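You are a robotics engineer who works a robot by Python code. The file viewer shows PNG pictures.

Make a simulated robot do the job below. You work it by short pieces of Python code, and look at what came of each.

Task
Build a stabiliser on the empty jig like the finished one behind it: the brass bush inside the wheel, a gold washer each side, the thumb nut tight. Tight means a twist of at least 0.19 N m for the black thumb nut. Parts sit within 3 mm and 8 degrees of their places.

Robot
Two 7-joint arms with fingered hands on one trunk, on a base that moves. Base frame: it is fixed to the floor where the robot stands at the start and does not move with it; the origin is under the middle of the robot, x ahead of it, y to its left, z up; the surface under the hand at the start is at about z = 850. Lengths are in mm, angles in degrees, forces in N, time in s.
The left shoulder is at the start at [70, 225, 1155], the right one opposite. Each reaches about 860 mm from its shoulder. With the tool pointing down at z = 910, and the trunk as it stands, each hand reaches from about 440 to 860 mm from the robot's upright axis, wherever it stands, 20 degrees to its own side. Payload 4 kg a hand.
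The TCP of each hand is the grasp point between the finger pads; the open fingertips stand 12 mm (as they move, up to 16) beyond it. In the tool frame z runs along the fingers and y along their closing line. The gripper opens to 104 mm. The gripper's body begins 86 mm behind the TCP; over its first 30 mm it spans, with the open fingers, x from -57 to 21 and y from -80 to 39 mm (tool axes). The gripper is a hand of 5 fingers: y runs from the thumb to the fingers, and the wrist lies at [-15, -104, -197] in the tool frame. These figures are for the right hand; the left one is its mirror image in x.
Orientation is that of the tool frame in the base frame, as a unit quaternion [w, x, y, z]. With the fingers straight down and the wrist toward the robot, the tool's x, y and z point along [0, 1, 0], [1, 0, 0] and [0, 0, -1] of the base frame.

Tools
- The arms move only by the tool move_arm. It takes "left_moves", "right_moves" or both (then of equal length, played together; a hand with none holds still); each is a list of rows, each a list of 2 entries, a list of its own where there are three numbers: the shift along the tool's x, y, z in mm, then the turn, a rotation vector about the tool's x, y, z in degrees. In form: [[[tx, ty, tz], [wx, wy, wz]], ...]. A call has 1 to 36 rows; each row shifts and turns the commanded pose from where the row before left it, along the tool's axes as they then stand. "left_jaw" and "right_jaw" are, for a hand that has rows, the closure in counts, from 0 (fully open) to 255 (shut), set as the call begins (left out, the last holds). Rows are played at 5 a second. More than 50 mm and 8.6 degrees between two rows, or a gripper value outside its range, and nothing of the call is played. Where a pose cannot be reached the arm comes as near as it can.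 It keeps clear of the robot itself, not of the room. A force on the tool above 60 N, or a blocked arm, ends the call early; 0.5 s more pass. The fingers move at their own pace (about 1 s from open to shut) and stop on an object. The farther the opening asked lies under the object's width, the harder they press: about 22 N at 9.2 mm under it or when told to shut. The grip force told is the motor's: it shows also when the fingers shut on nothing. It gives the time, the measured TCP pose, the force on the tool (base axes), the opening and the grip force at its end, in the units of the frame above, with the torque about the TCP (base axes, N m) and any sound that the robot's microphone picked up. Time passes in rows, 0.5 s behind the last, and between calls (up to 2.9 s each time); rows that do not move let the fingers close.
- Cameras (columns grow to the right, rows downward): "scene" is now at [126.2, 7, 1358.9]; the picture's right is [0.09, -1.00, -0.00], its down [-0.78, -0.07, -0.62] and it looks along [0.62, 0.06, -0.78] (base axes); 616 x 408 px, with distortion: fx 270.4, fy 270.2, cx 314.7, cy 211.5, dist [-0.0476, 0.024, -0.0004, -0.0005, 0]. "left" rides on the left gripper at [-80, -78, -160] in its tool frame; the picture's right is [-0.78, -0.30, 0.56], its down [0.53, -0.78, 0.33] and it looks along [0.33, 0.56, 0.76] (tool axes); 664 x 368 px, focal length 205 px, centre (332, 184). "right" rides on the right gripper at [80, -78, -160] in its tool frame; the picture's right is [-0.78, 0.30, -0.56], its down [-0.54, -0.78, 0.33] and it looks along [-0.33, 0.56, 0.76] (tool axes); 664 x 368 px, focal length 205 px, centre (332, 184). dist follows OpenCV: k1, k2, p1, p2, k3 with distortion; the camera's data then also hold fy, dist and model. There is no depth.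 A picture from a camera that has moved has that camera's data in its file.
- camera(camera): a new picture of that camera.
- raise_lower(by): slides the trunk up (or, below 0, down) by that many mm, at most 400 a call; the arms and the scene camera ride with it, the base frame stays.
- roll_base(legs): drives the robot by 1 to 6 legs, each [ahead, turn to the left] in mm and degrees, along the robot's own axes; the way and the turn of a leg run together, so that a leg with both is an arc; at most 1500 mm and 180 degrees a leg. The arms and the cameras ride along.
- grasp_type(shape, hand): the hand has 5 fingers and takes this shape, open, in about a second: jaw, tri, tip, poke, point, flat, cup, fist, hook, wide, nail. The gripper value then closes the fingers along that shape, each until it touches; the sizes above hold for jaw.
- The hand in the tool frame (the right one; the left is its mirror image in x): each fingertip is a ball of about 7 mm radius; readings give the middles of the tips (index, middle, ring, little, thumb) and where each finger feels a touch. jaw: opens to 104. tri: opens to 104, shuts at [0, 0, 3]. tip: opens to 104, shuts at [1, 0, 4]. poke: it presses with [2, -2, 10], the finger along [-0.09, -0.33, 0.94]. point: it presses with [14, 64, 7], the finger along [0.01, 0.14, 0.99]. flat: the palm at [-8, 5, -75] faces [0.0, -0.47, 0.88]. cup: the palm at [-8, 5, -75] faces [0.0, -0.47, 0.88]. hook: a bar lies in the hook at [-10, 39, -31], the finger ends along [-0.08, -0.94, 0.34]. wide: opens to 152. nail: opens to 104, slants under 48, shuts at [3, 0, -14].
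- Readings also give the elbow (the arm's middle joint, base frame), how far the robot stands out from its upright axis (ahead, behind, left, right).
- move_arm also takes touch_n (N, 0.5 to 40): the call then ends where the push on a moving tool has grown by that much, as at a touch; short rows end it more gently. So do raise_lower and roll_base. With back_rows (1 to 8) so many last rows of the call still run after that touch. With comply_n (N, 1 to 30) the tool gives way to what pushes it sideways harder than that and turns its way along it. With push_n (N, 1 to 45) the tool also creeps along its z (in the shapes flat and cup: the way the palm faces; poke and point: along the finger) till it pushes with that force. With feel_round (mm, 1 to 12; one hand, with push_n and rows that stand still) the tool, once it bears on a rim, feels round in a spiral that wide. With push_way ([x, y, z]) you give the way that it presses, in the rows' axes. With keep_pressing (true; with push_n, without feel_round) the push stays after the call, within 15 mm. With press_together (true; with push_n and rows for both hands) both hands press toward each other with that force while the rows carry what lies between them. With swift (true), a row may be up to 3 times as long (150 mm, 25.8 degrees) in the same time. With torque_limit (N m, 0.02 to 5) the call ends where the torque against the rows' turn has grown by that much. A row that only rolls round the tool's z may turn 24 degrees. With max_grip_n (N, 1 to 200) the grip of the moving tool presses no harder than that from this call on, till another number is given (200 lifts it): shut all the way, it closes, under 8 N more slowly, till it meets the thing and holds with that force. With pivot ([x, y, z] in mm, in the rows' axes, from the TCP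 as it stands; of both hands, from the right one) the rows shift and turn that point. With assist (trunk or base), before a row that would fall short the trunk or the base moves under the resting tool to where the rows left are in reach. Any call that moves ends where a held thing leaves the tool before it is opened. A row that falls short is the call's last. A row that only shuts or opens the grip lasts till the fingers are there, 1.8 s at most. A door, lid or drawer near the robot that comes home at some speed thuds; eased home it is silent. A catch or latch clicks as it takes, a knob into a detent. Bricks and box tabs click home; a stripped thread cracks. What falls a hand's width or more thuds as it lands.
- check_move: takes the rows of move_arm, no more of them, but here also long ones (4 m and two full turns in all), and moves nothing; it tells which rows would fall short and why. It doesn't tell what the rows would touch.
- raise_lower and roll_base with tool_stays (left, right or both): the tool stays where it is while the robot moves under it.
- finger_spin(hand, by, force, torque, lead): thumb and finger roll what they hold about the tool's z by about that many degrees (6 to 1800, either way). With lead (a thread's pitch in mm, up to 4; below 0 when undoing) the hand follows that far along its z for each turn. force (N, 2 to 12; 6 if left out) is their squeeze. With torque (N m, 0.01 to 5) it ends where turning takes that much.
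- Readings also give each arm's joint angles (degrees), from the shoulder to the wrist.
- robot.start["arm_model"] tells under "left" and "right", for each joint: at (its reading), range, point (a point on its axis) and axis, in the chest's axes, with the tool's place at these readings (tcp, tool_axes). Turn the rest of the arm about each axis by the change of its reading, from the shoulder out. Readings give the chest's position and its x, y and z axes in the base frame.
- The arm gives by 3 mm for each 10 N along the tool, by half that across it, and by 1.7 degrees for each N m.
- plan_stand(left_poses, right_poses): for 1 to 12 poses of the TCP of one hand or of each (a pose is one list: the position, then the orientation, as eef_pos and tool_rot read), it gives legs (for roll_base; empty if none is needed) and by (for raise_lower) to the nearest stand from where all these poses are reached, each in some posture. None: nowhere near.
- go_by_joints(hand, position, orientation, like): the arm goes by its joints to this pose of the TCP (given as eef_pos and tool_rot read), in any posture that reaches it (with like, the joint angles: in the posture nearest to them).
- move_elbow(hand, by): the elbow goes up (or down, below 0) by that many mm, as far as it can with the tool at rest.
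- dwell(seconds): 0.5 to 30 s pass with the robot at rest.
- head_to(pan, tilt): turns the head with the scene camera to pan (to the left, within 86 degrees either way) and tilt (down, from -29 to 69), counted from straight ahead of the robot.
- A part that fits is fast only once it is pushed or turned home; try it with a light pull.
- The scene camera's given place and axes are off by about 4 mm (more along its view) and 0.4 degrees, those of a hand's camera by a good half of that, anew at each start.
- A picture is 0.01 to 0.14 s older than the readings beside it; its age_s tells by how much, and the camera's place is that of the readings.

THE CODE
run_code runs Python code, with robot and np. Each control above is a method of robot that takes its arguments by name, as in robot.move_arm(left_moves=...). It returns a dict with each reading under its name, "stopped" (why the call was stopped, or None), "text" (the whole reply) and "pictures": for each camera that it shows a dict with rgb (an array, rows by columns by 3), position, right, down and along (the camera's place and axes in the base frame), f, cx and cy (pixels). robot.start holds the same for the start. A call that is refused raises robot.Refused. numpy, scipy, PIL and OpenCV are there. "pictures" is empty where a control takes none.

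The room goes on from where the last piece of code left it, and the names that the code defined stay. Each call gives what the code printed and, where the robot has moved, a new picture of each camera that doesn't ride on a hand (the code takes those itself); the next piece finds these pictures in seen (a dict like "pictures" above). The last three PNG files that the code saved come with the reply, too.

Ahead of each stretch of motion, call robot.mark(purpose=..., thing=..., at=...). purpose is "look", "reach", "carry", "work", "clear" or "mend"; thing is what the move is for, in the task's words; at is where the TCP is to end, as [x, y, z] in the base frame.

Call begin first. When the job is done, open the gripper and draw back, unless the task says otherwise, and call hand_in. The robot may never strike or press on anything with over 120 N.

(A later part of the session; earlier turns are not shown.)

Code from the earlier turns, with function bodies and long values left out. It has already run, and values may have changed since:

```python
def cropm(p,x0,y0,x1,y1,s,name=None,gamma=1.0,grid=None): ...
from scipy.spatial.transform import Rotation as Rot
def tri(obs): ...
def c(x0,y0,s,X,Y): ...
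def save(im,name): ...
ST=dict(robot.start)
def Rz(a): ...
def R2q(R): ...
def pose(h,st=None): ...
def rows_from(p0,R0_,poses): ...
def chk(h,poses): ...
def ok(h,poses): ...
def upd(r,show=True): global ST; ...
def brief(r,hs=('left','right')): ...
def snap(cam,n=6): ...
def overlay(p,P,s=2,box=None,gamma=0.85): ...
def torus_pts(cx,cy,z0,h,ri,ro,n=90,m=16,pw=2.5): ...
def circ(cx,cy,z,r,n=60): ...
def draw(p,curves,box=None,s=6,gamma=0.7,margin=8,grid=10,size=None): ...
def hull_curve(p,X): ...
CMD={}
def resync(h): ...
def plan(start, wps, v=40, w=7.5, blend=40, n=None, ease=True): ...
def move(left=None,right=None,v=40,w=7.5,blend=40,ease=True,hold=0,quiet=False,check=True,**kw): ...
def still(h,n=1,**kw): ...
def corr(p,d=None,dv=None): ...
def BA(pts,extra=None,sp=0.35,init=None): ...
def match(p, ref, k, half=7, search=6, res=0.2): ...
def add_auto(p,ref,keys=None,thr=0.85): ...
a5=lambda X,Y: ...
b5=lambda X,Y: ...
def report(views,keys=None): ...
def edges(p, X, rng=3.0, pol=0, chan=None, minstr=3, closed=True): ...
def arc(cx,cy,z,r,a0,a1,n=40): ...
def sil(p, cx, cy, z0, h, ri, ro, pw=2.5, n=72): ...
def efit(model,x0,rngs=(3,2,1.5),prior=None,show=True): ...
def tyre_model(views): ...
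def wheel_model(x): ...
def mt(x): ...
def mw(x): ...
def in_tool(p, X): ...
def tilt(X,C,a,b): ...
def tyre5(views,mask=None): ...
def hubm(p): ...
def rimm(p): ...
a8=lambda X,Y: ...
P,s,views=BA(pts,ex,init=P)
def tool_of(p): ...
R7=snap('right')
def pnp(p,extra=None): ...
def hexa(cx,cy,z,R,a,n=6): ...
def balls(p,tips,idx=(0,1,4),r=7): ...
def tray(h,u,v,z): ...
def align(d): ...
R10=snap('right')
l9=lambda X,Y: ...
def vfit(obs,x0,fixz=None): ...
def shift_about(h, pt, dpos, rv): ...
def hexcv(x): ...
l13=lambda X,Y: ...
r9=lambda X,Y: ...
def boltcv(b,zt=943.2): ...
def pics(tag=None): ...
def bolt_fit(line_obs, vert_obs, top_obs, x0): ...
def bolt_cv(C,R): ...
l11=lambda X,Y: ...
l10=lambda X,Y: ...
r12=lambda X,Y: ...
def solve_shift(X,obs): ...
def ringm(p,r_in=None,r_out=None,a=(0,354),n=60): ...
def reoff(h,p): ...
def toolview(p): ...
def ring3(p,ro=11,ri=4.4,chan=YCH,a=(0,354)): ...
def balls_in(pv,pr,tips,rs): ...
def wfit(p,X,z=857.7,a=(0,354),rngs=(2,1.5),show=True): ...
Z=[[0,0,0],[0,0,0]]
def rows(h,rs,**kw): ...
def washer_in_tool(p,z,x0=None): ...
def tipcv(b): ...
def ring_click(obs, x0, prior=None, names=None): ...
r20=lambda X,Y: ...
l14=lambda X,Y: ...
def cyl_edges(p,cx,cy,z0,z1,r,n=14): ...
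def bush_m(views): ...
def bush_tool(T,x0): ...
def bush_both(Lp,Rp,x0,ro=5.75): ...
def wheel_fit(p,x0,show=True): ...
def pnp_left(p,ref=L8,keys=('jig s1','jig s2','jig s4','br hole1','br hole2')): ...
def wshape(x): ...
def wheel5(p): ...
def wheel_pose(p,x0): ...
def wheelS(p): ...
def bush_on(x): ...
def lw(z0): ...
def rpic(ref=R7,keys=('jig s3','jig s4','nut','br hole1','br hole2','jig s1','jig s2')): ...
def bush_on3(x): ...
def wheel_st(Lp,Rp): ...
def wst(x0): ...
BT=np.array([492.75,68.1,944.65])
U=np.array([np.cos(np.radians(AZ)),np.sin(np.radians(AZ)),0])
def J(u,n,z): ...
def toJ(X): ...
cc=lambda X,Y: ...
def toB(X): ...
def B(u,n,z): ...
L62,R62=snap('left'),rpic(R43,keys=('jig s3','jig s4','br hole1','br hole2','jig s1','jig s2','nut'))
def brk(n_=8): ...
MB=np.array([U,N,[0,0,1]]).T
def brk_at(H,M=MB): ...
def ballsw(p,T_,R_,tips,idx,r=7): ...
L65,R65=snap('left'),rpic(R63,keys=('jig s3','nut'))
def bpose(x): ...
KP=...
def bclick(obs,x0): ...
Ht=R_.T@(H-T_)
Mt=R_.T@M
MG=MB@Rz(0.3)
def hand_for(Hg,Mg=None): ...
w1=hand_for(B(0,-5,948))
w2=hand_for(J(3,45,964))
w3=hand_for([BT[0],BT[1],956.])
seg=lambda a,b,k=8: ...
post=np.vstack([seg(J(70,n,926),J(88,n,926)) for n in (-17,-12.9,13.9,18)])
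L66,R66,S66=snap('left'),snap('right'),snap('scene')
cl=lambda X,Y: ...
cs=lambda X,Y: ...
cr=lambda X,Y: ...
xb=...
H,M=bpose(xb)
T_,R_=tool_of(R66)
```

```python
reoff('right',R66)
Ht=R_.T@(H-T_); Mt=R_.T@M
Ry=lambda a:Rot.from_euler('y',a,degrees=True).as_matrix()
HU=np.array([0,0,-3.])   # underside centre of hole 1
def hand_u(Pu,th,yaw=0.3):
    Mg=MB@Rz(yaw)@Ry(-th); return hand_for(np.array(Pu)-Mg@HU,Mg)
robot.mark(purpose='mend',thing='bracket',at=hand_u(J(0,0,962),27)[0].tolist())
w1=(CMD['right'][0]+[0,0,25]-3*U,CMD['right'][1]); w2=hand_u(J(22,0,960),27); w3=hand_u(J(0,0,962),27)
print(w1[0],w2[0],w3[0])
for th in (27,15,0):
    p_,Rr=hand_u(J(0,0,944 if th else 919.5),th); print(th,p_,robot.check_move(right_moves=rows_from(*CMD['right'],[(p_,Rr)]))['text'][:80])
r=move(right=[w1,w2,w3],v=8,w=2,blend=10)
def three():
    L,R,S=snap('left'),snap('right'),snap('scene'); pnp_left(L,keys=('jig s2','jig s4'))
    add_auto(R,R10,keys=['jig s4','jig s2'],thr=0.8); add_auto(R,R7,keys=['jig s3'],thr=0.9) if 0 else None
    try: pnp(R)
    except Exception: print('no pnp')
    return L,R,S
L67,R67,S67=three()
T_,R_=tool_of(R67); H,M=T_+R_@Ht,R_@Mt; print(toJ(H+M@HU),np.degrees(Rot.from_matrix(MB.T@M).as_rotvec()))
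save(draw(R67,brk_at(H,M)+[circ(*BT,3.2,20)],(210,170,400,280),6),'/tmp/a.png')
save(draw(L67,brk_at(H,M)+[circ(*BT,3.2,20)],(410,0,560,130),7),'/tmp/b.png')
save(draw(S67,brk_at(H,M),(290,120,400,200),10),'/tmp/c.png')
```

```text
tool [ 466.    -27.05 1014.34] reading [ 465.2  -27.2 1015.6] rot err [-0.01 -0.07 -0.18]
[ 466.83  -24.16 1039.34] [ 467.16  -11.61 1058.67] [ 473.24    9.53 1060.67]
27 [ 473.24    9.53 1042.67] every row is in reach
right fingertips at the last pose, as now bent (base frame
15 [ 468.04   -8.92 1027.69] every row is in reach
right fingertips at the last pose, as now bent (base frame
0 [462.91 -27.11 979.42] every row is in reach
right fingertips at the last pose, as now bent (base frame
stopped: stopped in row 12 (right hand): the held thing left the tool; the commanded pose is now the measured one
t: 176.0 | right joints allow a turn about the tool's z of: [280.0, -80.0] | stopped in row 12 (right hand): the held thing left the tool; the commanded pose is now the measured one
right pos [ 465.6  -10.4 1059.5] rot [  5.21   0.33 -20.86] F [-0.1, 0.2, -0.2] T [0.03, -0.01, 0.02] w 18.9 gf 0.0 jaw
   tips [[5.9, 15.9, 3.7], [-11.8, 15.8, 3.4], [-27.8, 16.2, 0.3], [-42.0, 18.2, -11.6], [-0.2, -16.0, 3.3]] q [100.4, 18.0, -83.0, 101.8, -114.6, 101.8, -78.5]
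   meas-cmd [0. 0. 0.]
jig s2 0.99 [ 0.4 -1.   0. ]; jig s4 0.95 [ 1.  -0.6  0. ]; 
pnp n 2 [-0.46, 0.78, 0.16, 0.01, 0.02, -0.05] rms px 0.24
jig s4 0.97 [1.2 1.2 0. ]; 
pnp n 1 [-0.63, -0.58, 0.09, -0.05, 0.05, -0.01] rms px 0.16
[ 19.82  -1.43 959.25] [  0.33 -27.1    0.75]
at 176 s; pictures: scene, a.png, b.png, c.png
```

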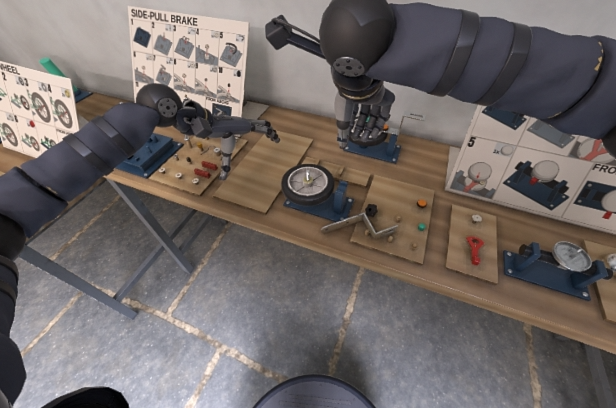

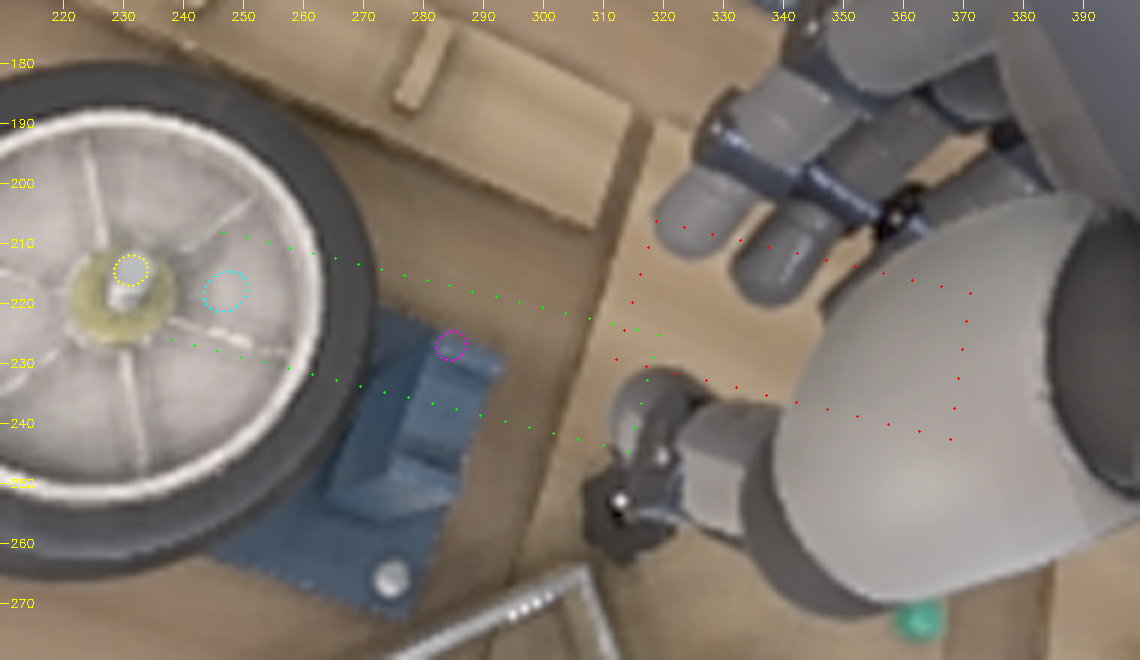

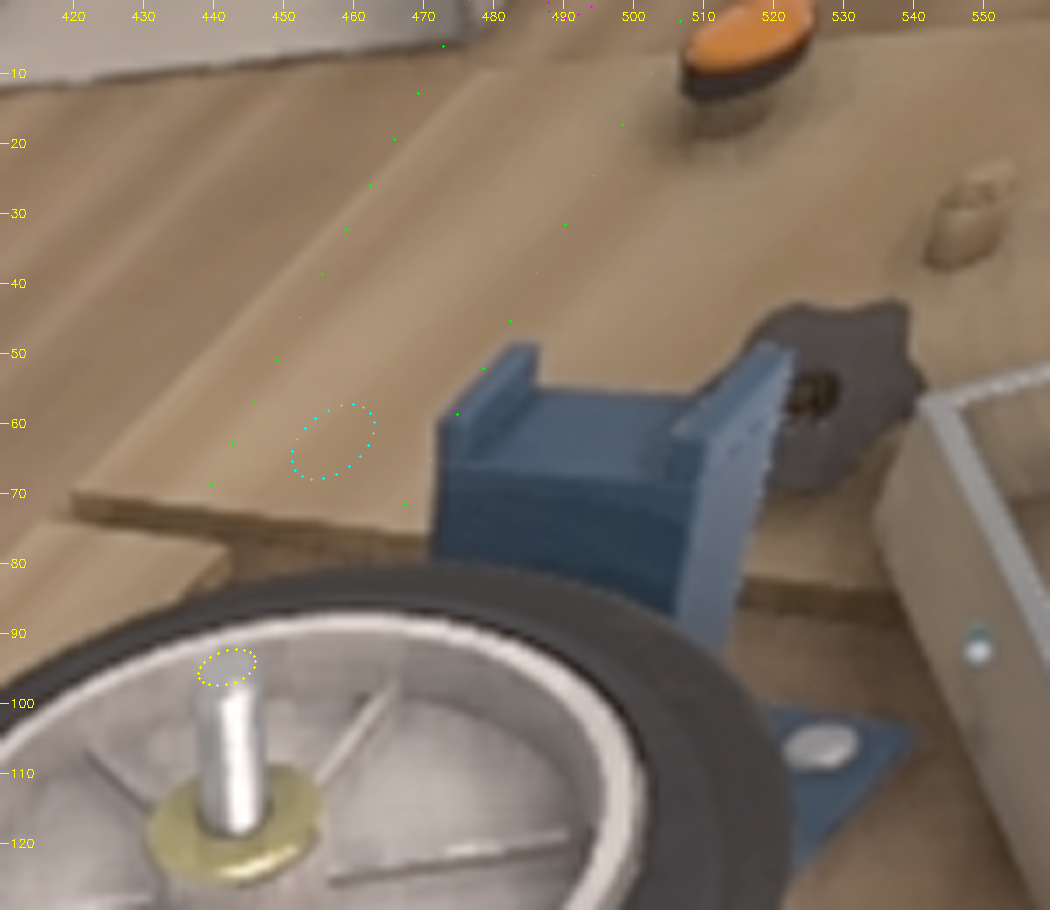

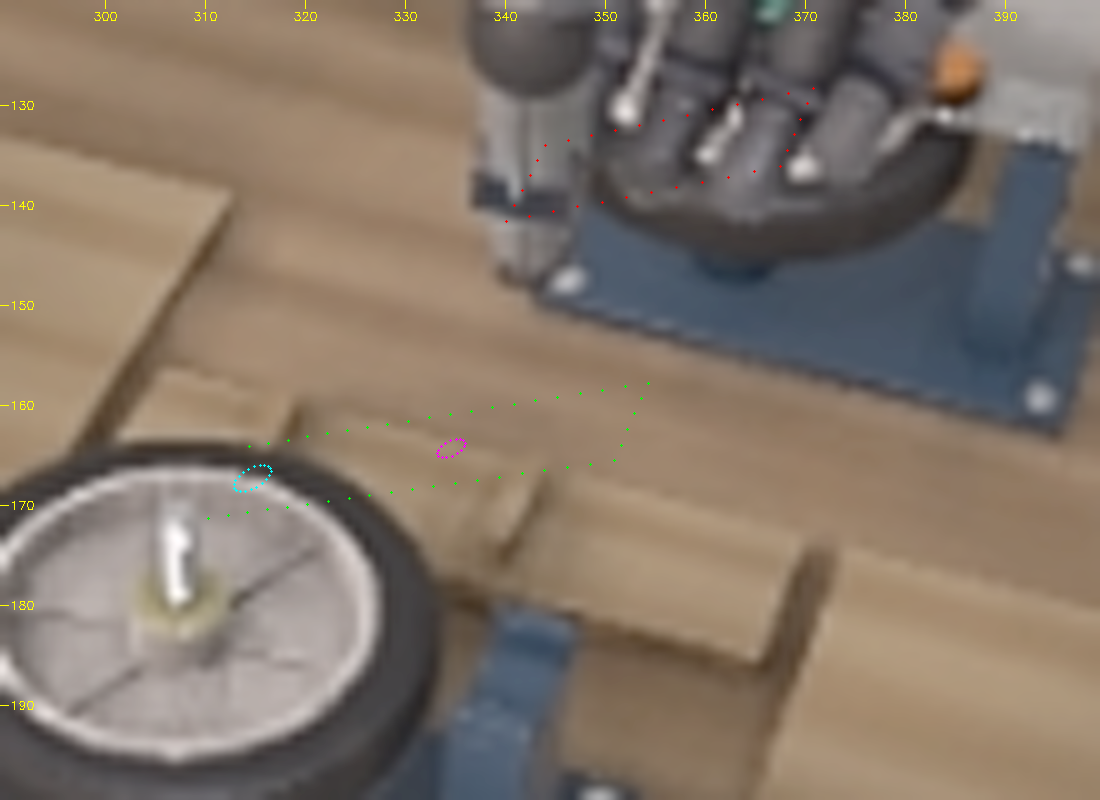

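```python
L68,R68,S68=three()
save(cropm(S68,270,150,460,280,7,None,0.8,10),'/tmp/a.png'); save(overlay(R68,{},2),'/tmp/b.png'); save(cropm(L68,420,0,664,200,5,None,0.8,10),'/tmp/c.png')
```

```text
jig s2 0.99 [ 0.4 -1.   0. ]; jig s4 0.95 [ 1.  -0.6  0. ]; 
pnp n 2 [-0.46, 0.78, 0.16, 0.01, 0.02, -0.05] rms px 0.24
jig s4 0.97 [1.2 1.2 0. ]; 
pnp n 1 [-0.63, -0.58, 0.09, -0.05, 0.05, -0.01] rms px 0.16
at 176 s; pictures: a.png, b.png, c.png
```

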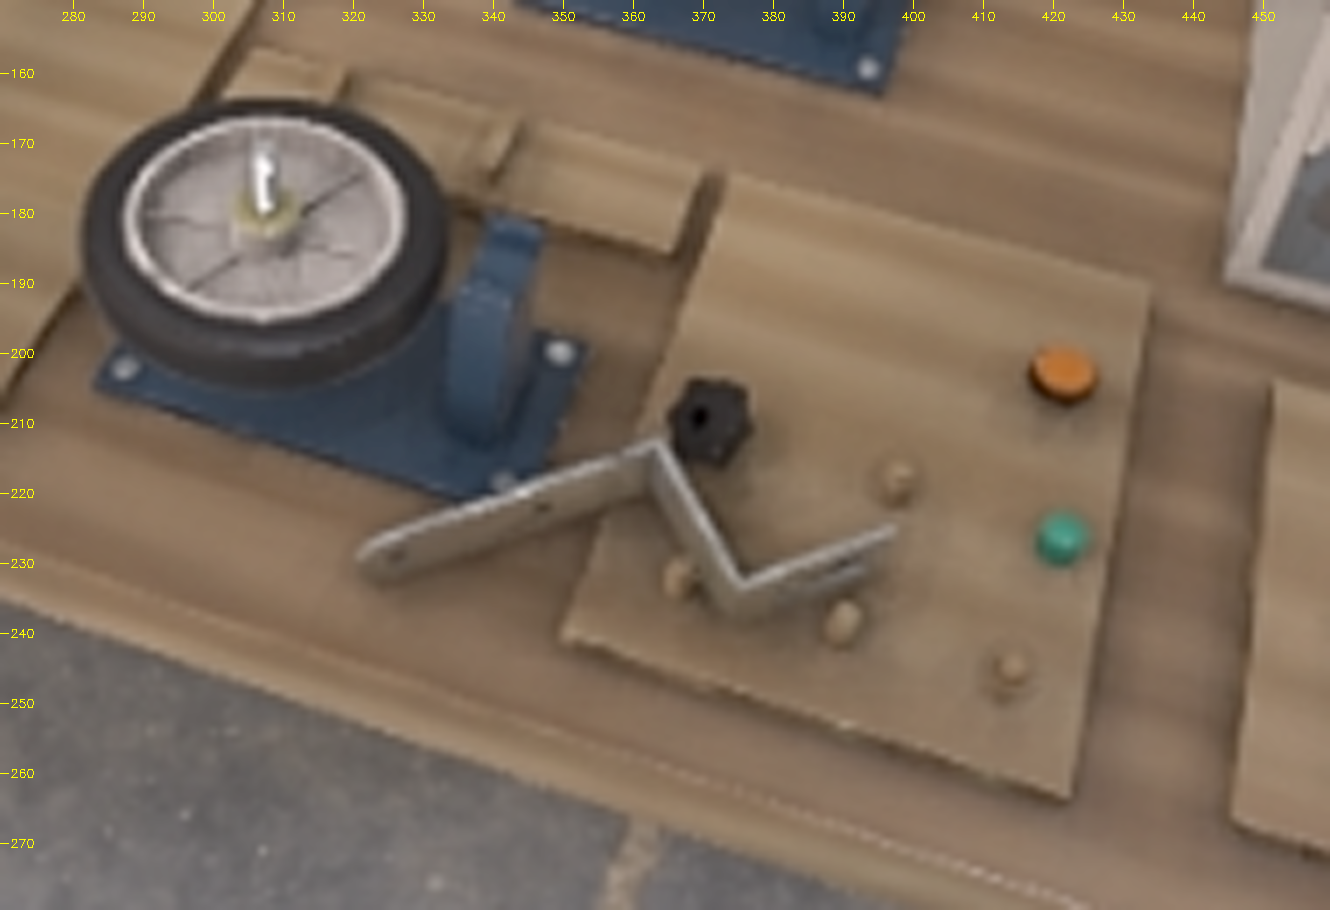

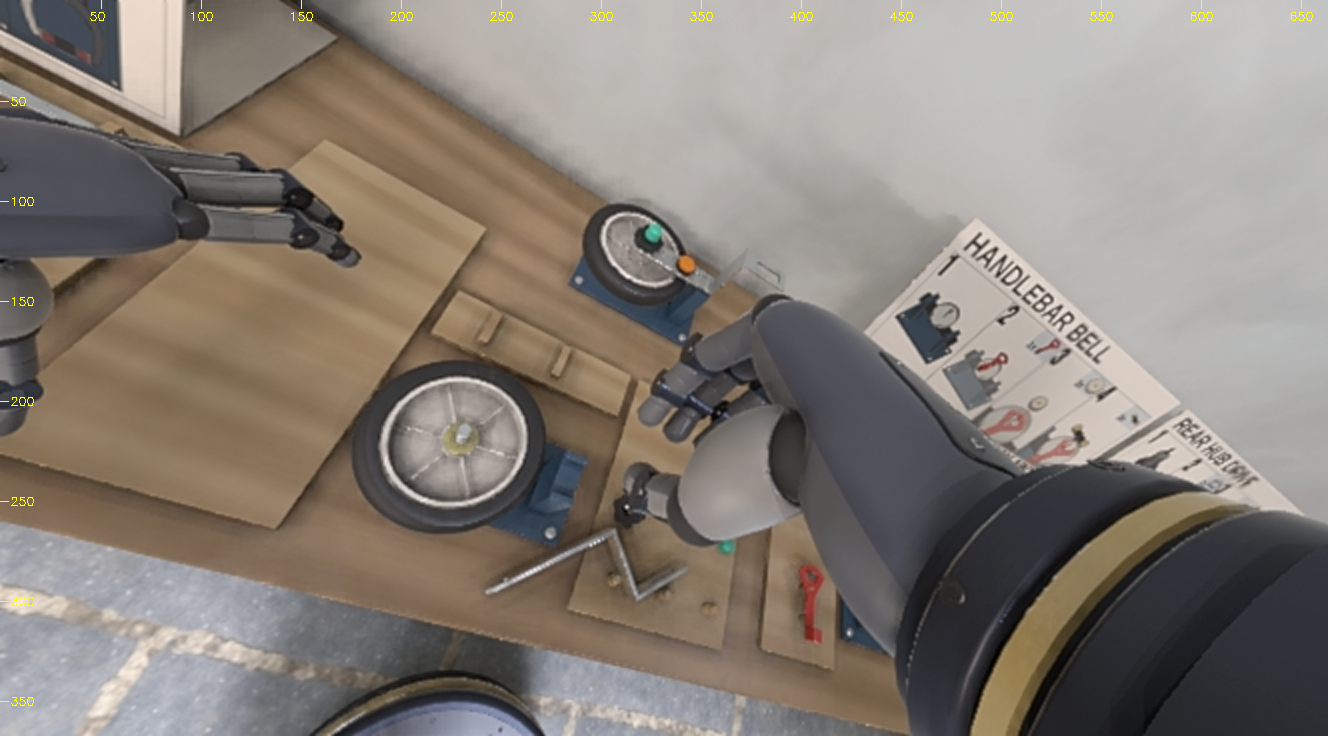

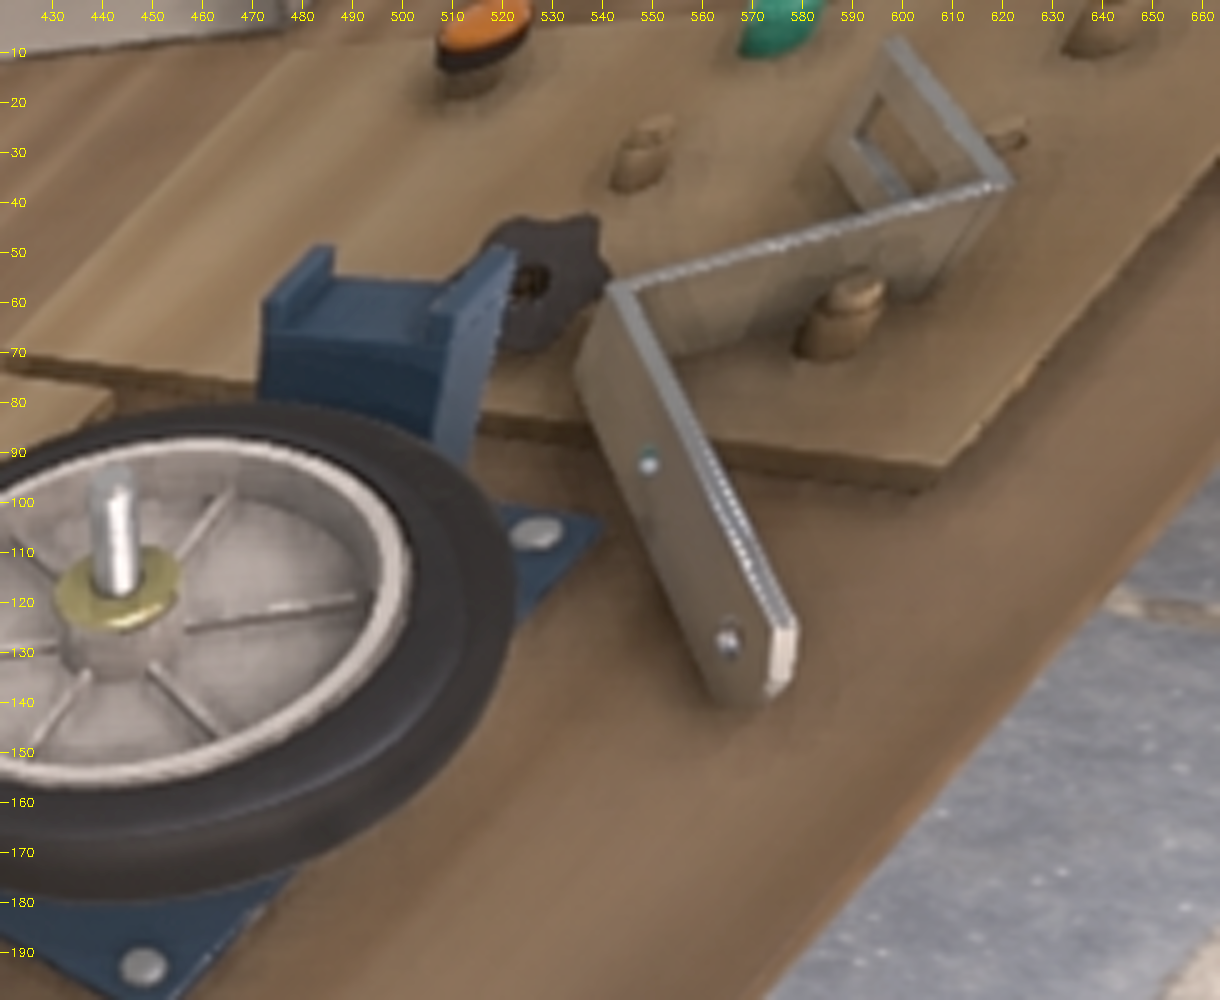

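```python
KP.update({'heel_p':(91,12,-3),'heelin_p':(88,12,0),'top_p':(88,12,55),'end_p':(140.3,12,53.5),'end_m':(140.3,-12,52),'heelmid_p':(89.5,12,-1.5),'topmid_p':(89.5,12,53.5),'h1b':(0,0,-1.5),'h2b':(48.1,0,-1.5),'nose_p':(-6,12,-1.5)})
cl=lambda X,Y:c(420,0,5,X,Y); cs=lambda X,Y:c(270,150,7,X,Y); cr=lambda X,Y:c(0,0,2,X,Y)
M0=np.array([[0.42,-0.9,0],[0,0,1],[-0.9,-0.42,0]]).T; U_,_,V_=np.linalg.svd(M0); M0=U_@V_
xb=bclick([(L68,'heelmid_p',cl(620,290)),(L68,'topmid_p',cl(1005,181)),(L68,'end_p',cl(893,38)),(L68,'h1b',cl(728,640)),(L68,'h2b',cl(649,463)),(L68,'nose_p',cl(785,625)),(S68,'heelmid_p',cs(657,445)),(S68,'topmid_p',cs(741,586)),(S68,'end_p',cs(894,528)),(S68,'h1b',cs(397,555)),(S68,'h2b',cs(543,507)),(R68,'heelmid_p',cr(613,532)),(R68,'topmid_p',cr(638,599)),(R68,'end_p',cr(686,570)),(R68,'nose_p',cr(490,591))],[400,10,868,*np.degrees(Rot.from_matrix(MB.T@M0).as_rotvec())])
HF,MF=bpose(xb); print(HF,'\n',MF)
for nm,q in dict(nose_lo=(-6,-12,-1.5),heel_lo=(89.5,-12,-1.5),top_lo=(89.5,-12,53.5),end_lo=(140,-12,53.5),com=(69,0,17.6)).items(): print(nm,np.round(HF+MF@np.array(q),1))
def brk2():
    seg=lambda a,b,k=12:np.linspace(a,b,k)
    prof=lambda n:np.vstack([seg([-6,n,0],[88,n,0],20),seg([88,n,0],[88,n,55]),seg([88,n,55],[140.3,n,55]),seg([140.3,n,52],[91,n,52]),seg([91,n,52],[91,n,-3]),seg([91,n,-3],[-6,n,-3],20)])
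    return [prof(12),prof(-12),circ(0,0,0,4.3,20),circ(48.1,0,0,3,16)]
def brk_at2(H,M): return [H+cv@M.T for cv in brk2()]
save(draw(L68,brk_at2(HF,MF),(500,0,664,160),6),'/tmp/a.png'); save(draw(S68,brk_at2(HF,MF),(310,195,430,255),10),'/tmp/b.png'); save(draw(R68,brk_at2(HF,MF),(235,240,375,315),9),'/tmp/c.png')
print(robot.start['arm_model']); print({k:ST[k] for k in ST if 'chest' in k or 'trunk' in k or 'robot' in k})
```

```text
click fit [399.58, 17.54, 861.42, 88.32, 27.89, 35.61] [ 0.1 -0.6 -0.6 -0.2  0.1  0.2  2.6  0.3  2.3  0.1 -0.6  0.1  0.3  0.  -0.6 -0.3 -0.6  0.3 -0.4  0.1 -0.9  0.1  0.4  0.2 -0.5  0.   0.7 -0.3  2.7 -0.8]
[399.58  17.54 861.42] 
 [[ 0.41 -0.05 -0.91]
 [-0.91  0.08 -0.41]
 [ 0.09  1.   -0.01]]
nose_lo [399.1  22.6 848.9]
heel_lo [438.2 -64.  857.8]
top_lo [388.1 -86.7 857.2]
end_lo [ 408.8 -132.5  861.9]
com [411.8 -52.3 867.7]
{'left': {'at': [97.36, 41.04, -61.2, 116.38, 73.38, -106.62, 67.34], 'range': [[-66.0, 170.0], [-23.0, 147.0], [-147.0, 147.0], [2.0, 144.0], [-164.0, 164.0], [-115.0, 115.0], [-172.0, 172.0]], 'point': [[69.8, 155.0, 0.1], [69.8, 225.0, 0.1], [143.8, 290.0, 9.6], [326.8, 428.5, 43.0], [357.0, 346.7, 94.4], [383.0, 160.4, 189.5], [416.1, 160.4, 145.6]], 'axis': [[0.0, -1.0, 0.0], [-0.1283, 0.0, 0.9917], [-0.748, -0.6566, -0.0967], [0.4261, -0.3634, -0.8285], [-0.1234, 0.8839, -0.4511], [-0.7369, -0.3861, -0.5549], [-0.6016, 0.0001, 0.7988]], 'slides': [False, False, False, False, False, False, False], 'tcp': [487.4, 145.3, -7.8], 'tool_axes': [[-0.0008, 1.0, -0.0006], [1.0, 0.0008, -0.0003], [-0.0003, -0.0006, -1.0]]}, 'right': {'at': [82.92, 49.73, -44.41, 103.81, -114.54, 104.18, -140.16], 'range': [[-66.0, 170.0], [-23.0, 147.0], [-147.0, 147.0], [2.0, 144.0], [-164.0, 164.0], [-115.0, 115.0], [-172.0, 172.0]],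 'point': [[69.8, -155.0, 0.1], [69.8, -225.0, 0.1], [133.3, -300.5, -7.8], [293.8, -467.7, -13.3], [353.5, -418.7, 52.1], [447.7, -287.8, 187.7], [480.8, -287.8, 143.8]], 'axis': [[0.0, -1.0, 0.0], [-0.1231, 0.0, -0.9924], [0.6414, -0.7631, -0.0796], [-0.4548, -0.4617, 0.7615], [0.4469, 0.6214, 0.6436], [-0.5119, 0.7676, -0.3856], [0.6018, 0.0002, -0.7986]], 'slides': [False, False, False, False, False, False, False], 'tcp': [552.2, -272.7, -9.5], 'tool_axes': [[-0.0004, 1.0, -0.0001], [1.0, 0.0004, 0.0], [0.0, -0.0001, -1.0]]}}
{'trunk travel left (down, up)': [-647.0, 293.0], 'robot x, y, heading': [-64.7, 2.2, -0.1], 'chest position': [-67.5, -0.4, 1150.3], 'chest axes': [[1.0, 0.0018, -0.0004], [-0.0018, 1.0, 0.0004], [0.0004, -0.0004, 1.0]]}
at 176 s; pictures: a.png, b.png, c.png
```

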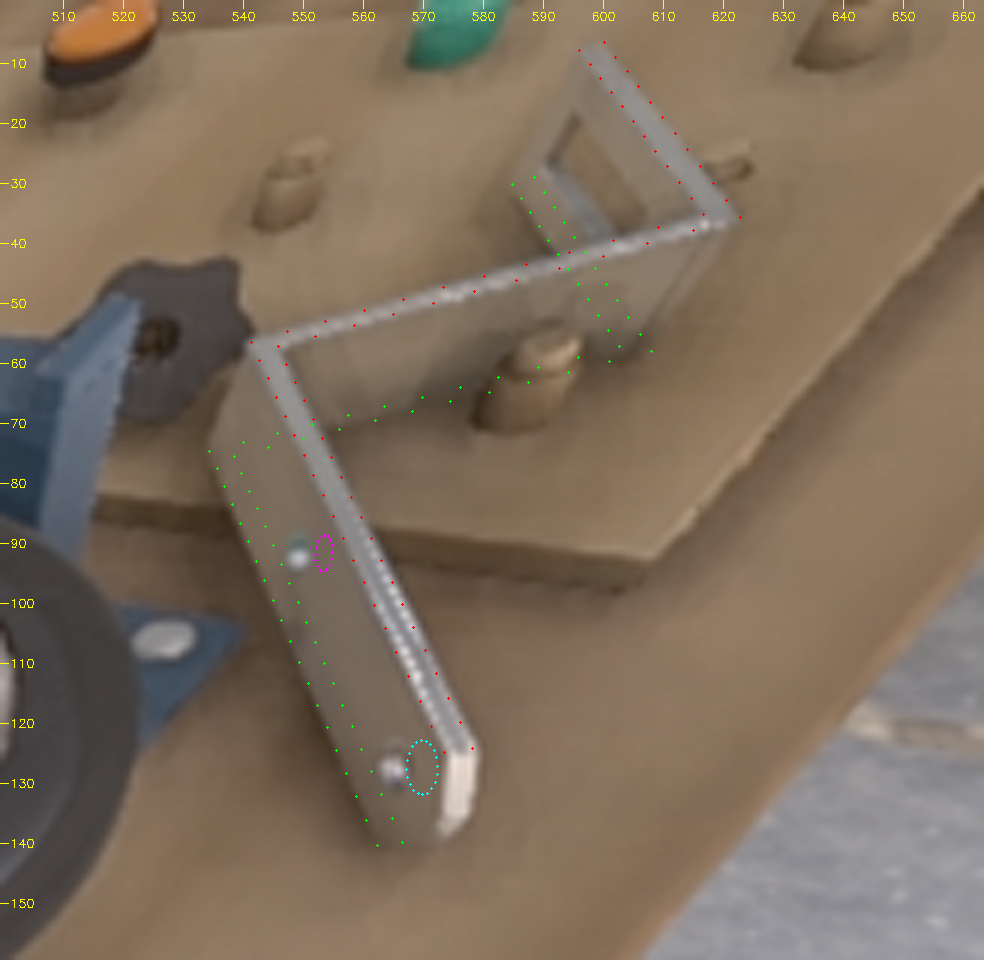

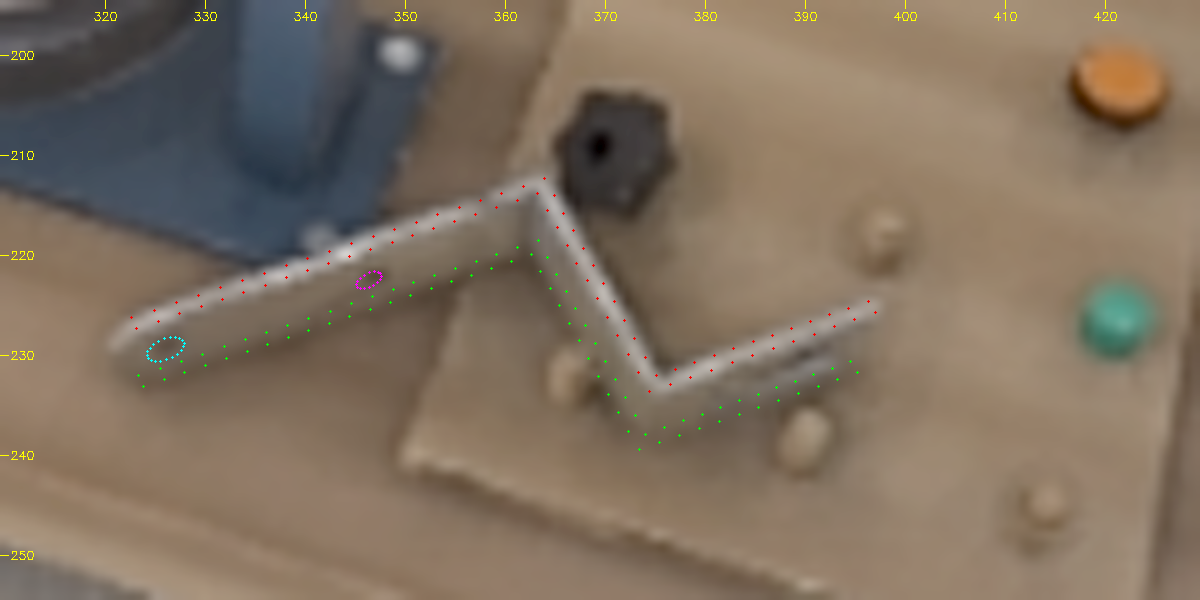

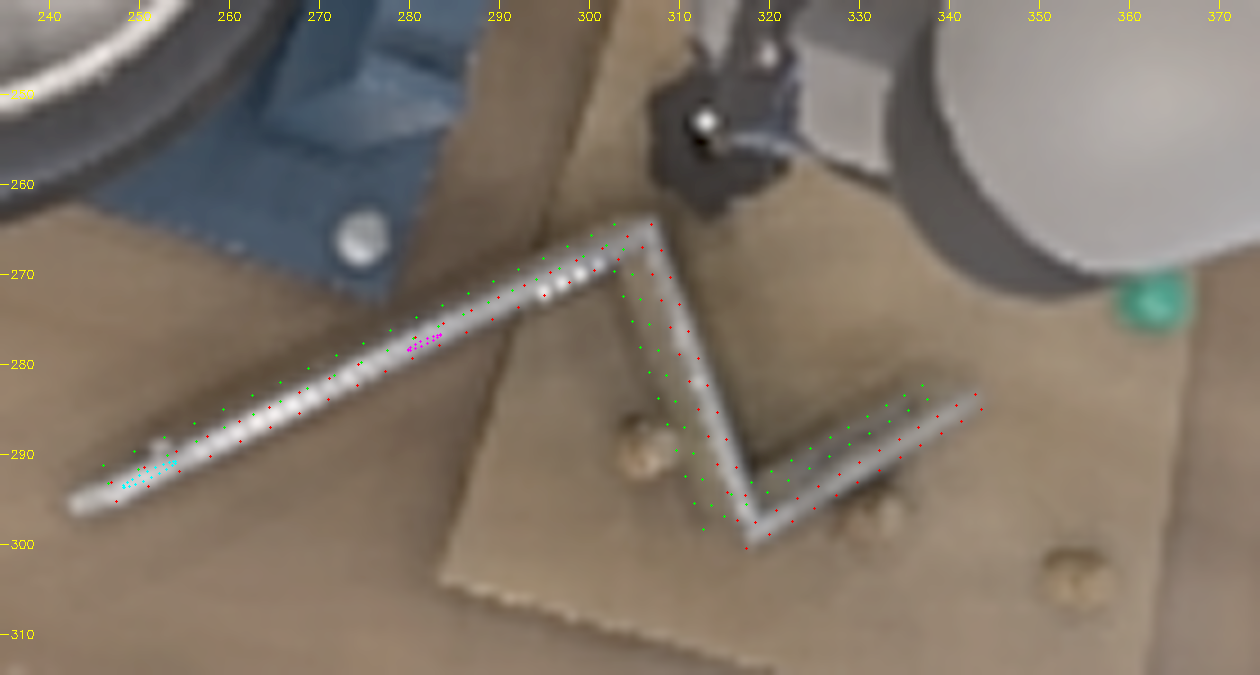

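```python
AM=robot.start['arm_model']
def fk(h,q,chest=None,allp=False):
    m=AM[h]; R=np.eye(3); t=np.zeros(3); Js=[]; 
    for i in range(7):
        a=R@np.array(m['axis'][i]); p=R@np.array(m['point'][i])+t; Js.append((a,p))
        dR=Rot.from_rotvec(a/np.linalg.norm(a)*np.radians(q[i]-m['at'][i])).as_matrix()
        R=dR@R; t=dR@(t-p)+p
    c0=np.array(ST['chest position']) if chest is None else chest
    Tm=np.array(m['tool_axes']).T
    pos=R@np.array(m['tcp'])+t+c0
    return (pos,R@Tm,[(a,p+c0) for a,p in Js]) if allp else (pos,R@Tm)
for h in ('left','right'):
    p_,R_f=fk(h,ST[h+'_joint angles']); print(h,p_,pose(h)[0],np.degrees(Rot.from_matrix(R_f@pose(h)[1].T).as_rotvec()))
def ik(h,pos,R,q0,chest=None,it=60,margin=4):
    lo,hi=np.array(AM[h]['range']).T; lo=lo+margin; hi=hi-margin; q=np.clip(np.array(q0,float),lo,hi)
    for k in range(it):
        p,Rc,Js=fk(h,q,chest,True); e=np.concatenate([(pos-p)/200,Rot.from_matrix(R@Rc.T).as_rotvec()])
        if np.linalg.norm(e)<2e-3: break
        Jm=np.array([np.concatenate([np.cross(a,p-o)/200,a]) for a,o in Js]).T
        w=np.ones(7)
        for _ in range(3):
            Jw=Jm*w; dq=w*(Jw.T@np.linalg.solve(Jw@Jw.T+1e-3*np.eye(6),e))
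            blk=((q<=lo+1e-6)&(dq<0))|((q>=hi-1e-6)&(dq>0))
            if not blk.any(): break
            w[blk]=0
        dq=np.degrees(dq); dq*=min(1,20/max(1e-9,np.abs(dq).max())); q=np.clip(q+dq,lo,hi)
    return q,np.linalg.norm(e)
rng=np.random.default_rng(0)
def ikall(h,pos,R,chest=None,n=8):
    lo,hi=np.array(AM[h]['range']).T; out=[]
    for k in range(n):
        q0=ST[h+'_joint angles'] if k==0 else np.concatenate([[80,40,-70,95]+rng.normal(0,20,4),rng.uniform(lo[4:],hi[4:])])
        q,e=ik(h,pos,R,q0,chest,40)
        if e<5e-3: out.append(q)
    return out
HG=np.array([BT[0],BT[1],922.5])
def gripR(y,z):
    y=np.array(y,float); z=np.array(z,float); return np.array([np.cross(y,z),y,z]).T
import time; t0=time.time()
for h in ('right','left'):
  for sy in (1,-1):
    for be in (0,30,45,55):
        b=np.radians(be); G=gripR([sy,0,0],[0,-np.cos(b),-np.sin(b)]); g=np.array([89.5,4,24])
        a=ikall(h,HF+MF@g,MF@G,n=5); d=ikall(h,HG+MB@g,MB@G,n=5)
        print(h,'riser sy',sy,'beta',be,'pick',[np.round(q).astype(int).tolist() for q in a[:1]],len(a),'place',[np.round(q).astype(int).tolist() for q in d[:2]],len(d))
print(time.time()-t0)
```

```text
left [540.09 204.06 924.38] [537.7 205.2 923.4] [ 0.01 -0.08 -0.1 ]
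right [ 467.03  -10.29 1059.79] [ 465.6  -10.4 1059.5] [ 0.02 -0.09 -0.15]
right riser sy 1 beta 0 pick [[94, 9, -110, 101, -107, 109, -24]] 3 place [] 0
right riser sy 1 beta 30 pick [[89, 15, -114, 119, -135, 110, 1]] 5 place [] 0
right riser sy 1 beta 45 pick [[91, 12, -125, 123, -146, 110, 19]] 4 place [] 0
right riser sy 1 beta 55 pick [[95, 6, -135, 124, -149, 110, 35]] 5 place [] 0
right riser sy -1 beta 0 pick [[106, 28, -126, 93, -40, 49, 101]] 4 place [] 0
right riser sy -1 beta 30 pick [[91, 48, -108, 114, 95, -33, -66]] 3 place [[87, 8, -122, 32, 0, 93, 138], [77, 10, -84, 32, 145, -97, -31]] 3
right riser sy -1 beta 45 pick [[113, 40, -143, 121, -38, -6, 64]] 3 place [[91, 17, -109, 52, 160, -78, -40], [86, 19, -98, 52, 150, -80, -36]] 3
right riser sy -1 beta 55 pick [[61, 58, -86, 123, 62, -22, -67]] 2 place [[70, 19, -60, 62, 110, -86, -23], [67, 17, -52, 62, -77, 90, 158]] 2
left riser sy 1 beta 0 pick [[64, 23, -76, 104, 59, -57, 12]] 5 place [] 0
left riser sy 1 beta 30 pick [[61, 18, -83, 115, 20, -73, 22]] 3 place [] 0
left riser sy 1 beta 45 pick [[58, 15, -88, 116, 2, -81, 20]] 5 place [] 0
left riser sy 1 beta 55 pick [[56, 12, -92, 115, -10, -85, 18]] 4 place [] 0
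left riser sy -1 beta 0 pick [[88, -14, -102, 57, -83, 111, 6]] 1 place [] 0
left riser sy -1 beta 30 pick [] 0 place [] 0
left riser sy -1 beta 45 pick [] 0 place [] 0
left riser sy -1 beta 55 pick [] 0 place [] 0
2.588017225265503
at 176 s; pictures: none, as the robot has not moved
```

```python
toF=lambda X:MF.T@(np.array(X,float)-HF)
qL,qS,qR=corr(L68),corr(S68),corr(R68)
Xp,e=tri([(qL,*c(420,0,5,858,293)),(qR,*c(235,240,9,650,455)),(qS,*c(310,195,10,570,375))]); print('peg top',Xp,e,toF(Xp))
print('peg by landmark',toF([400.7,-72,871]),'peg1',toF(P['peg1']),'nut',toF([458,-82,868]))
PC=np.array([0.8,-0.5,3.3])
def grip(be,g):
    b=np.radians(be); G=gripR([-1,0,0],[0,-np.cos(b),-np.sin(b)]); return np.array(g)-G@PC,G
for be in (40,45,50):
    g,G=grip(be,[89.5,1.5,20])
    for nm,(H_,M_) in dict(pick=(HF,MF),hover=(HG+[0,0,35],MB),place=(HG,MB)).items():
        out=[]
        for q3 in (-60,-80,-100,-120):
            q,e=ik('right',H_+M_@g,M_@G,[85,30,q3,90,-70,50,125],it=80)
            if e<5e-3: out.append(np.round(q).astype(int).tolist())
        print(be,nm,out)
g,G=grip(45,[89.5,1.5,20])
pre=(HF+MF@g-MF@G[:,2]*70,MF@G)
qpre,e=ik('right',*pre,[85,45,-100,115,-80,30,110]); print(qpre,e,pre[0])
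q0=np.array(ST['right_joint angles'])
for s in np.linspace(0,1,11):
    p_,R_f,Js=fk('right',q0+(qpre-q0)*s,None,True); print(round(s,1),np.round(p_),'z',np.round(R_f[:,2],2),'y',np.round(R_f[:,1],2),'cam',np.round(p_+R_f@[80,-78,-160]),'elbow',np.round(Js[3][1]))
```

```text
peg top [399.52 -70.41 868.94] [[0.3, 0.7], [0.5, 0.2], [0.4, -1.3]] [80.49  0.41 36.23]
peg by landmark [82.61  2.28 35.79] peg1 [120.24  -1.61  68.16] nut [114.88  -4.29 -12.25]
40 pick [[62, 52, -77, 119, -103, 41, 112], [74, 53, -92, 119, -101, 33, 114], [85, 52, -105, 119, -99, 26, 117], [96, 49, -119, 119, -98, 18, 120]]
40 hover [[79, 17, -76, 48, -46, 90, 154], [82, 17, -85, 48, -38, 88, 152], [86, 17, -93, 48, -31, 86, 149], [89, 17, -102, 48, -23, 84, 146]]
40 place [[77, 16, -77, 45, -46, 89, 151], [80, 16, -85, 45, -39, 87, 148], [83, 16, -93, 45, -32, 85, 146], [86, 16, -102, 45, -24, 84, 143]]
45 pick [[59, 54, -77, 120, -107, 36, 110], [72, 55, -92, 120, -107, 29, 115], [84, 53, -106, 120, -108, 22, 120], [94, 51, -119, 120, -111, 15, 127]]
45 hover [[80, 19, -77, 53, -48, 87, 154], [84, 19, -85, 53, -41, 84, 152], [87, 19, -93, 53, -34, 82, 149], [91, 19, -102, 53, -26, 80, 145]]
45 place [[77, 18, -77, 51, -49, 85, 151], [81, 19, -86, 51, -42, 83, 149], [84, 19, -94, 51, -35, 81, 146], [88, 18, -102, 51, -27, 79, 142]]
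50 pick [[56, 55, -77, 122, -111, 32, 109], [70, 56, -92, 122, -113, 24, 115], [81, 55, -106, 122, -117, 18, 124], [90, 53, -116, 122, -125, 13, 135]]
50 hover [[81, 21, -77, 58, -51, 83, 154], [85, 21, -85, 58, -44, 80, 152], [89, 21, -94, 58, -37, 78, 149], [93, 21, -102, 58, -29, 76, 145]]
50 place [[78, 20, -78, 57, -52, 82, 151], [82, 21, -86, 57, -45, 79, 149], [86, 21, -94, 57, -38, 76, 146], [89, 20, -103, 57, -30, 74, 143]]
[  91.32   61.54 -107.09  132.91 -108.33   26.01  125.49] 5.445402432490257e-05 [368.5  -88.27 922.6 ]
0.0 [ 467.  -10. 1060.] z [ 0.01  0.09 -1.  ] y [ 0.93 -0.36 -0.02] cam [ 421.   78. 1228.] elbow [ 317. -308. 1211.]
0.1 [ 477.   -7. 1045.] z [ 0.09  0.34 -0.94] y [ 0.82 -0.55 -0.13] cam [ 444.   42. 1231.] elbow [ 310. -332. 1204.]
0.2 [ 483.   -8. 1032.] z [ 0.18  0.55 -0.81] y [ 0.66 -0.68 -0.31] cam [ 460.   -4. 1226.] elbow [ 303. -356. 1197.]
0.3 [ 486.  -14. 1021.] z [ 0.31  0.69 -0.66] y [ 0.46 -0.71 -0.53] cam [ 468.  -57. 1210.] elbow [ 293. -378. 1189.]
0.4 [ 486.  -24. 1009.] z [ 0.45  0.74 -0.5 ] y [ 0.22 -0.64 -0.74] cam [ 466. -110. 1183.] elbow [ 281. -400. 1183.]
0.5 [481. -38. 996.] z [ 0.59  0.72 -0.38] y [-0.03 -0.45 -0.89] cam [ 453. -160. 1146.] elbow [ 267. -421. 1176.]
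0.6 [470. -53. 980.] z [ 0.72  0.62 -0.31] y [-0.26 -0.18 -0.95] cam [ 427. -200. 1101.] elbow [ 252. -441. 1169.]
0.7 [454. -68. 963.] z [ 0.81  0.5  -0.32] y [-0.44  0.15 -0.89] cam [ 390. -227. 1057.] elbow [ 235. -459. 1163.]
0.8 [431. -79. 946.] z [ 0.84  0.36 -0.4 ] y [-0.54  0.47 -0.7 ] cam [ 344. -239. 1019.] elbow [ 217. -476. 1158.]
0.9 [402. -87. 932.] z [ 0.8   0.27 -0.54] y [-0.53  0.73 -0.42] cam [ 293. -237.  993.] elbow [ 197. -492. 1153.]
1.0 [369. -88. 923.] z [ 0.68  0.23 -0.7 ] y [-0.41  0.91 -0.09] cam [ 243. -224.  984.] elbow [ 176. -506. 1149.]
at 176 s; pictures: none, as the robot has not moved
```

```python
resync('right')
g,G=grip(44,[89.5,1.5,19])
pre=(HF+MF@g-MF@G[:,2]*45,MF@G)
qpre,e=ik('right',pre[0]-MF@G[:,2]*25,pre[1],[75,54,-92,120,-105,30,115]); print(qpre,e,pre[0])
WP=[fk('right',q0+(qpre-q0)*s) for s in np.linspace(0,1,9)[1:]]+[pre]
pick=(HF+MF@g,MF@G); hov=(HG+[0,0,35]+MB@g,MB@G); plc=(HG+MB@g,MB@G)
lift=(pick[0]+[0,0,90],pick[1])
qa,_=ik('right',*lift,[75,54,-92,120,-105,30,115]); qb,_=ik('right',hov[0]+[0,0,25],hov[1],[84,19,-85,53,-41,84,152]); print(qa,qb)
from scipy.spatial.transform import Slerp
sl=Slerp([0,1],Rot.from_matrix([lift[1],hov[1]]))
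mid=[(lift[0]+(hov[0]+[0,0,25]-lift[0])*s,sl(s).as_matrix()) for s in (0.25,0.5,0.75,1)]
q=qa
for p_,R_f in mid: q,e=ik('right',p_,R_f,q); Mb=R_f@G.T; Hb=p_-Mb@g; print(np.round(q),round(e,4),'nose',np.round(toJ(Hb)),'heel',np.round(toJ(Hb+Mb@[91,-12,-3])),'end',np.round(toJ(Hb+Mb@[140,-12,52])))
r=robot.check_move(right_moves=rows_from(*CMD['right'],WP+[pick,lift]+mid+[hov,plc])); print(r['text'])
```

```text
[  77.44   61.93  -90.56  132.27 -105.54   33.92  120.92] 0.0005667760350263314 [386.9  -81.69 905.79]
[ 83.65  55.62 -87.86 123.9  -94.32  37.88 116.24] [ 85.5   19.14 -84.33  52.69 -39.81  85.73 153.58]
[ 88.  46. -86. 110. -76.  50. 125.] 0.0 nose [ 53. -57. 965.] heel [131. -10. 950.] end [200. -28. 968.]
[ 90.  37. -86.  92. -60.  62. 133.] 0.0 nose [ 34. -37. 975.] heel [119. -10. 955.] end [183. -28. 988.]
[ 89.  28. -87.  73. -47.  74. 142.] 0.001 nose [ 16. -17. 981.] heel [106. -11. 965.] end [ 162.  -23. 1011.]
[ 87.  19. -88.  53. -37.  85. 152.] 0.0003 nose [ -0.  -0. 982.] heel [ 91. -12. 980.] end [ 140.  -12. 1034.]
every row is in reach
right fingertips at the last pose, as now bent (base frame): [[471.0, -1.0, 944.0], [482.0, -4.0, 932.0], [496.0, -8.0, 923.0], [515.0, -11.0, 921.0], [467.0, -33.0, 941.0]]
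at 176 s; pictures: scene
```

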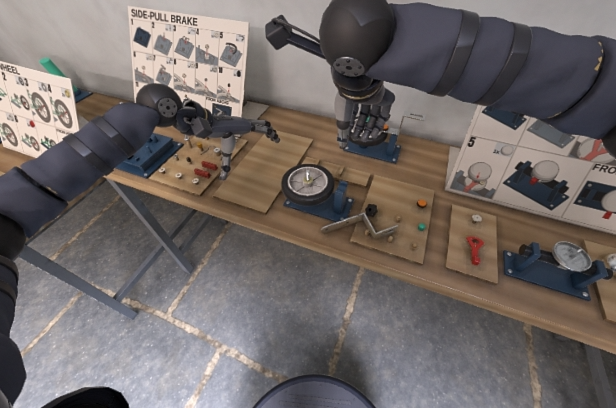

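```python
robot.mark(purpose='mend',thing='fallen bracket',at=pick[0].tolist())
r=upd(robot.grasp_type(shape='tip',hand='right'))
pl=plan(CMD['right'],WP,40,8.2,10,None,True); print(len(pl))
r=move(right=WP,v=40,w=8.2,blend=10,right_jaw=192)
L69,R69,S69=snap('left'),snap('right'),snap('scene'); pnp_left(L69,keys=('jig s2','jig s4'))
save(overlay(R69,P,2),'/tmp/a.png'); save(draw(L69,brk_at2(HF,MF),(500,0,664,160),6),'/tmp/b.png')
```

```text
39
Traceback (most recent call last):
  File "code117", line 4, in <module>
    r=move(right=WP,v=40,w=8.2,blend=10,right_jaw=192)
  File "code13", line 32, in move
    t=robot.check_move(**args)['text']
      ~~~~~~~~~~~~~~~~^^^^^^^^
Refused: the rows must be a list of 1 to 36 entries
at 178 s; pictures: scene
```

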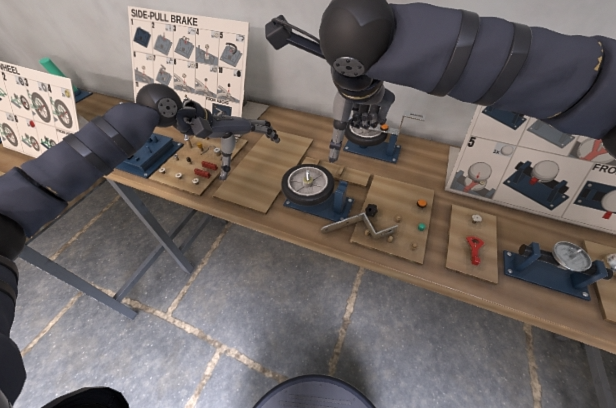

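```python
pl=plan(CMD['right'],WP,40,8.3,10,None,False); print(len(pl))
# own easing: short ramp in and out, within 36 rows
def dense(start,W,k=40):
    Ps=[start]+list(W); out=[]
    for a,b in zip(Ps[:-1],Ps[1:]):
        s_=Slerp([0,1],Rot.from_matrix([a[1],b[1]]))
        out+=[(a[0]+(b[0]-a[0])*t,s_(t).as_matrix()) for t in np.linspace(0,1,k,endpoint=False)]
    return out+[Ps[-1]]
def timed(start,W,v,w,ramp=(0.4,0.75)):
    D=dense(start,W); cost=[0]+[max(np.linalg.norm(b[0]-a[0])/v,np.degrees(Rot.from_matrix(b[1]@a[1].T).magnitude())/w) for a,b in zip(D[:-1],D[1:])]
    S_=np.cumsum(cost); n=int(np.ceil(S_[-1]-2*sum(ramp))); st=np.array(list(ramp)+[1]*max(n,0)+list(ramp)[::-1]); t=np.cumsum(st)/st.sum()*S_[-1]
    out=[]
    for x in t:
        k=min(len(D)-2,max(0,np.searchsorted(S_,x)-1)); f=min(1,(x-S_[k])/max(1e-9,S_[k+1]-S_[k]))
        out.append((D[k][0]+(D[k+1][0]-D[k][0])*f,Slerp([0,1],Rot.from_matrix([D[k][1],D[k+1][1]]))(f).as_matrix()))
    return out
def play(h,path,hold=0,**kw):
    rs=rows_from(*CMD[h],path)+[Z]*hold
    t=robot.check_move(**{h+'_moves':rs})['text']
    if not t.startswith('every row'): raise Exception(t)
    r=upd(robot.move_arm(**{h+'_moves':rs},**kw))
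    if r['stopped'] or 'push_n' in kw or 'comply_n' in kw: resync(h)
    else: CMD[h]=path[-1]
    print('stopped:',r['stopped']); brief(r,[h]); print('   meas-cmd',pose(h)[0]-CMD[h][0]); return r
path=timed(CMD['right'],WP,22,8.3); print(len(path))
r=play('right',path,right_jaw=192)
L69,R69,S69=snap('left'),snap('right'),snap('scene'); pnp_left(L69,keys=('jig s2','jig s4'))
save(overlay(R69,P,2),'/tmp/a.png'); save(draw(L69,brk_at2(HF,MF),(500,0,664,160),6),'/tmp/b.png')
```

```text
28
31
stopped: None
t: 184.2 | right joints allow a turn about the tool's z of: [90.0, -220.0]
right pos [388.5 -80.2 904.9] rot [-33.83 -41.32 109.66] F [0.3, -0.3, 0.2] T [0.03, -0.04, 0.02] w 25.0 gf 0.0 tip
   tips [[0.8, 20.0, 3.2], [-9.3, -3.5, -46.5], [-25.1, -7.1, -55.0], [-37.5, -7.9, -62.1], [0.4, -19.7, 2.7]] q [29.1, 43.5, -35.3, 127.9, -111.0, 64.7, 104.6]
   meas-cmd [ 1.6   1.49 -0.89]
jig s2 0.99 [-0.2 -1.4  0. ]; jig s4 0.96 [ 0.4 -0.8  0. ]; 
pnp n 2 [-0.08, 1.11, 0.22, 0.01, 0.01, -0.03] rms px 0.28
at 184 s; pictures: scene, a.png, b.png
```

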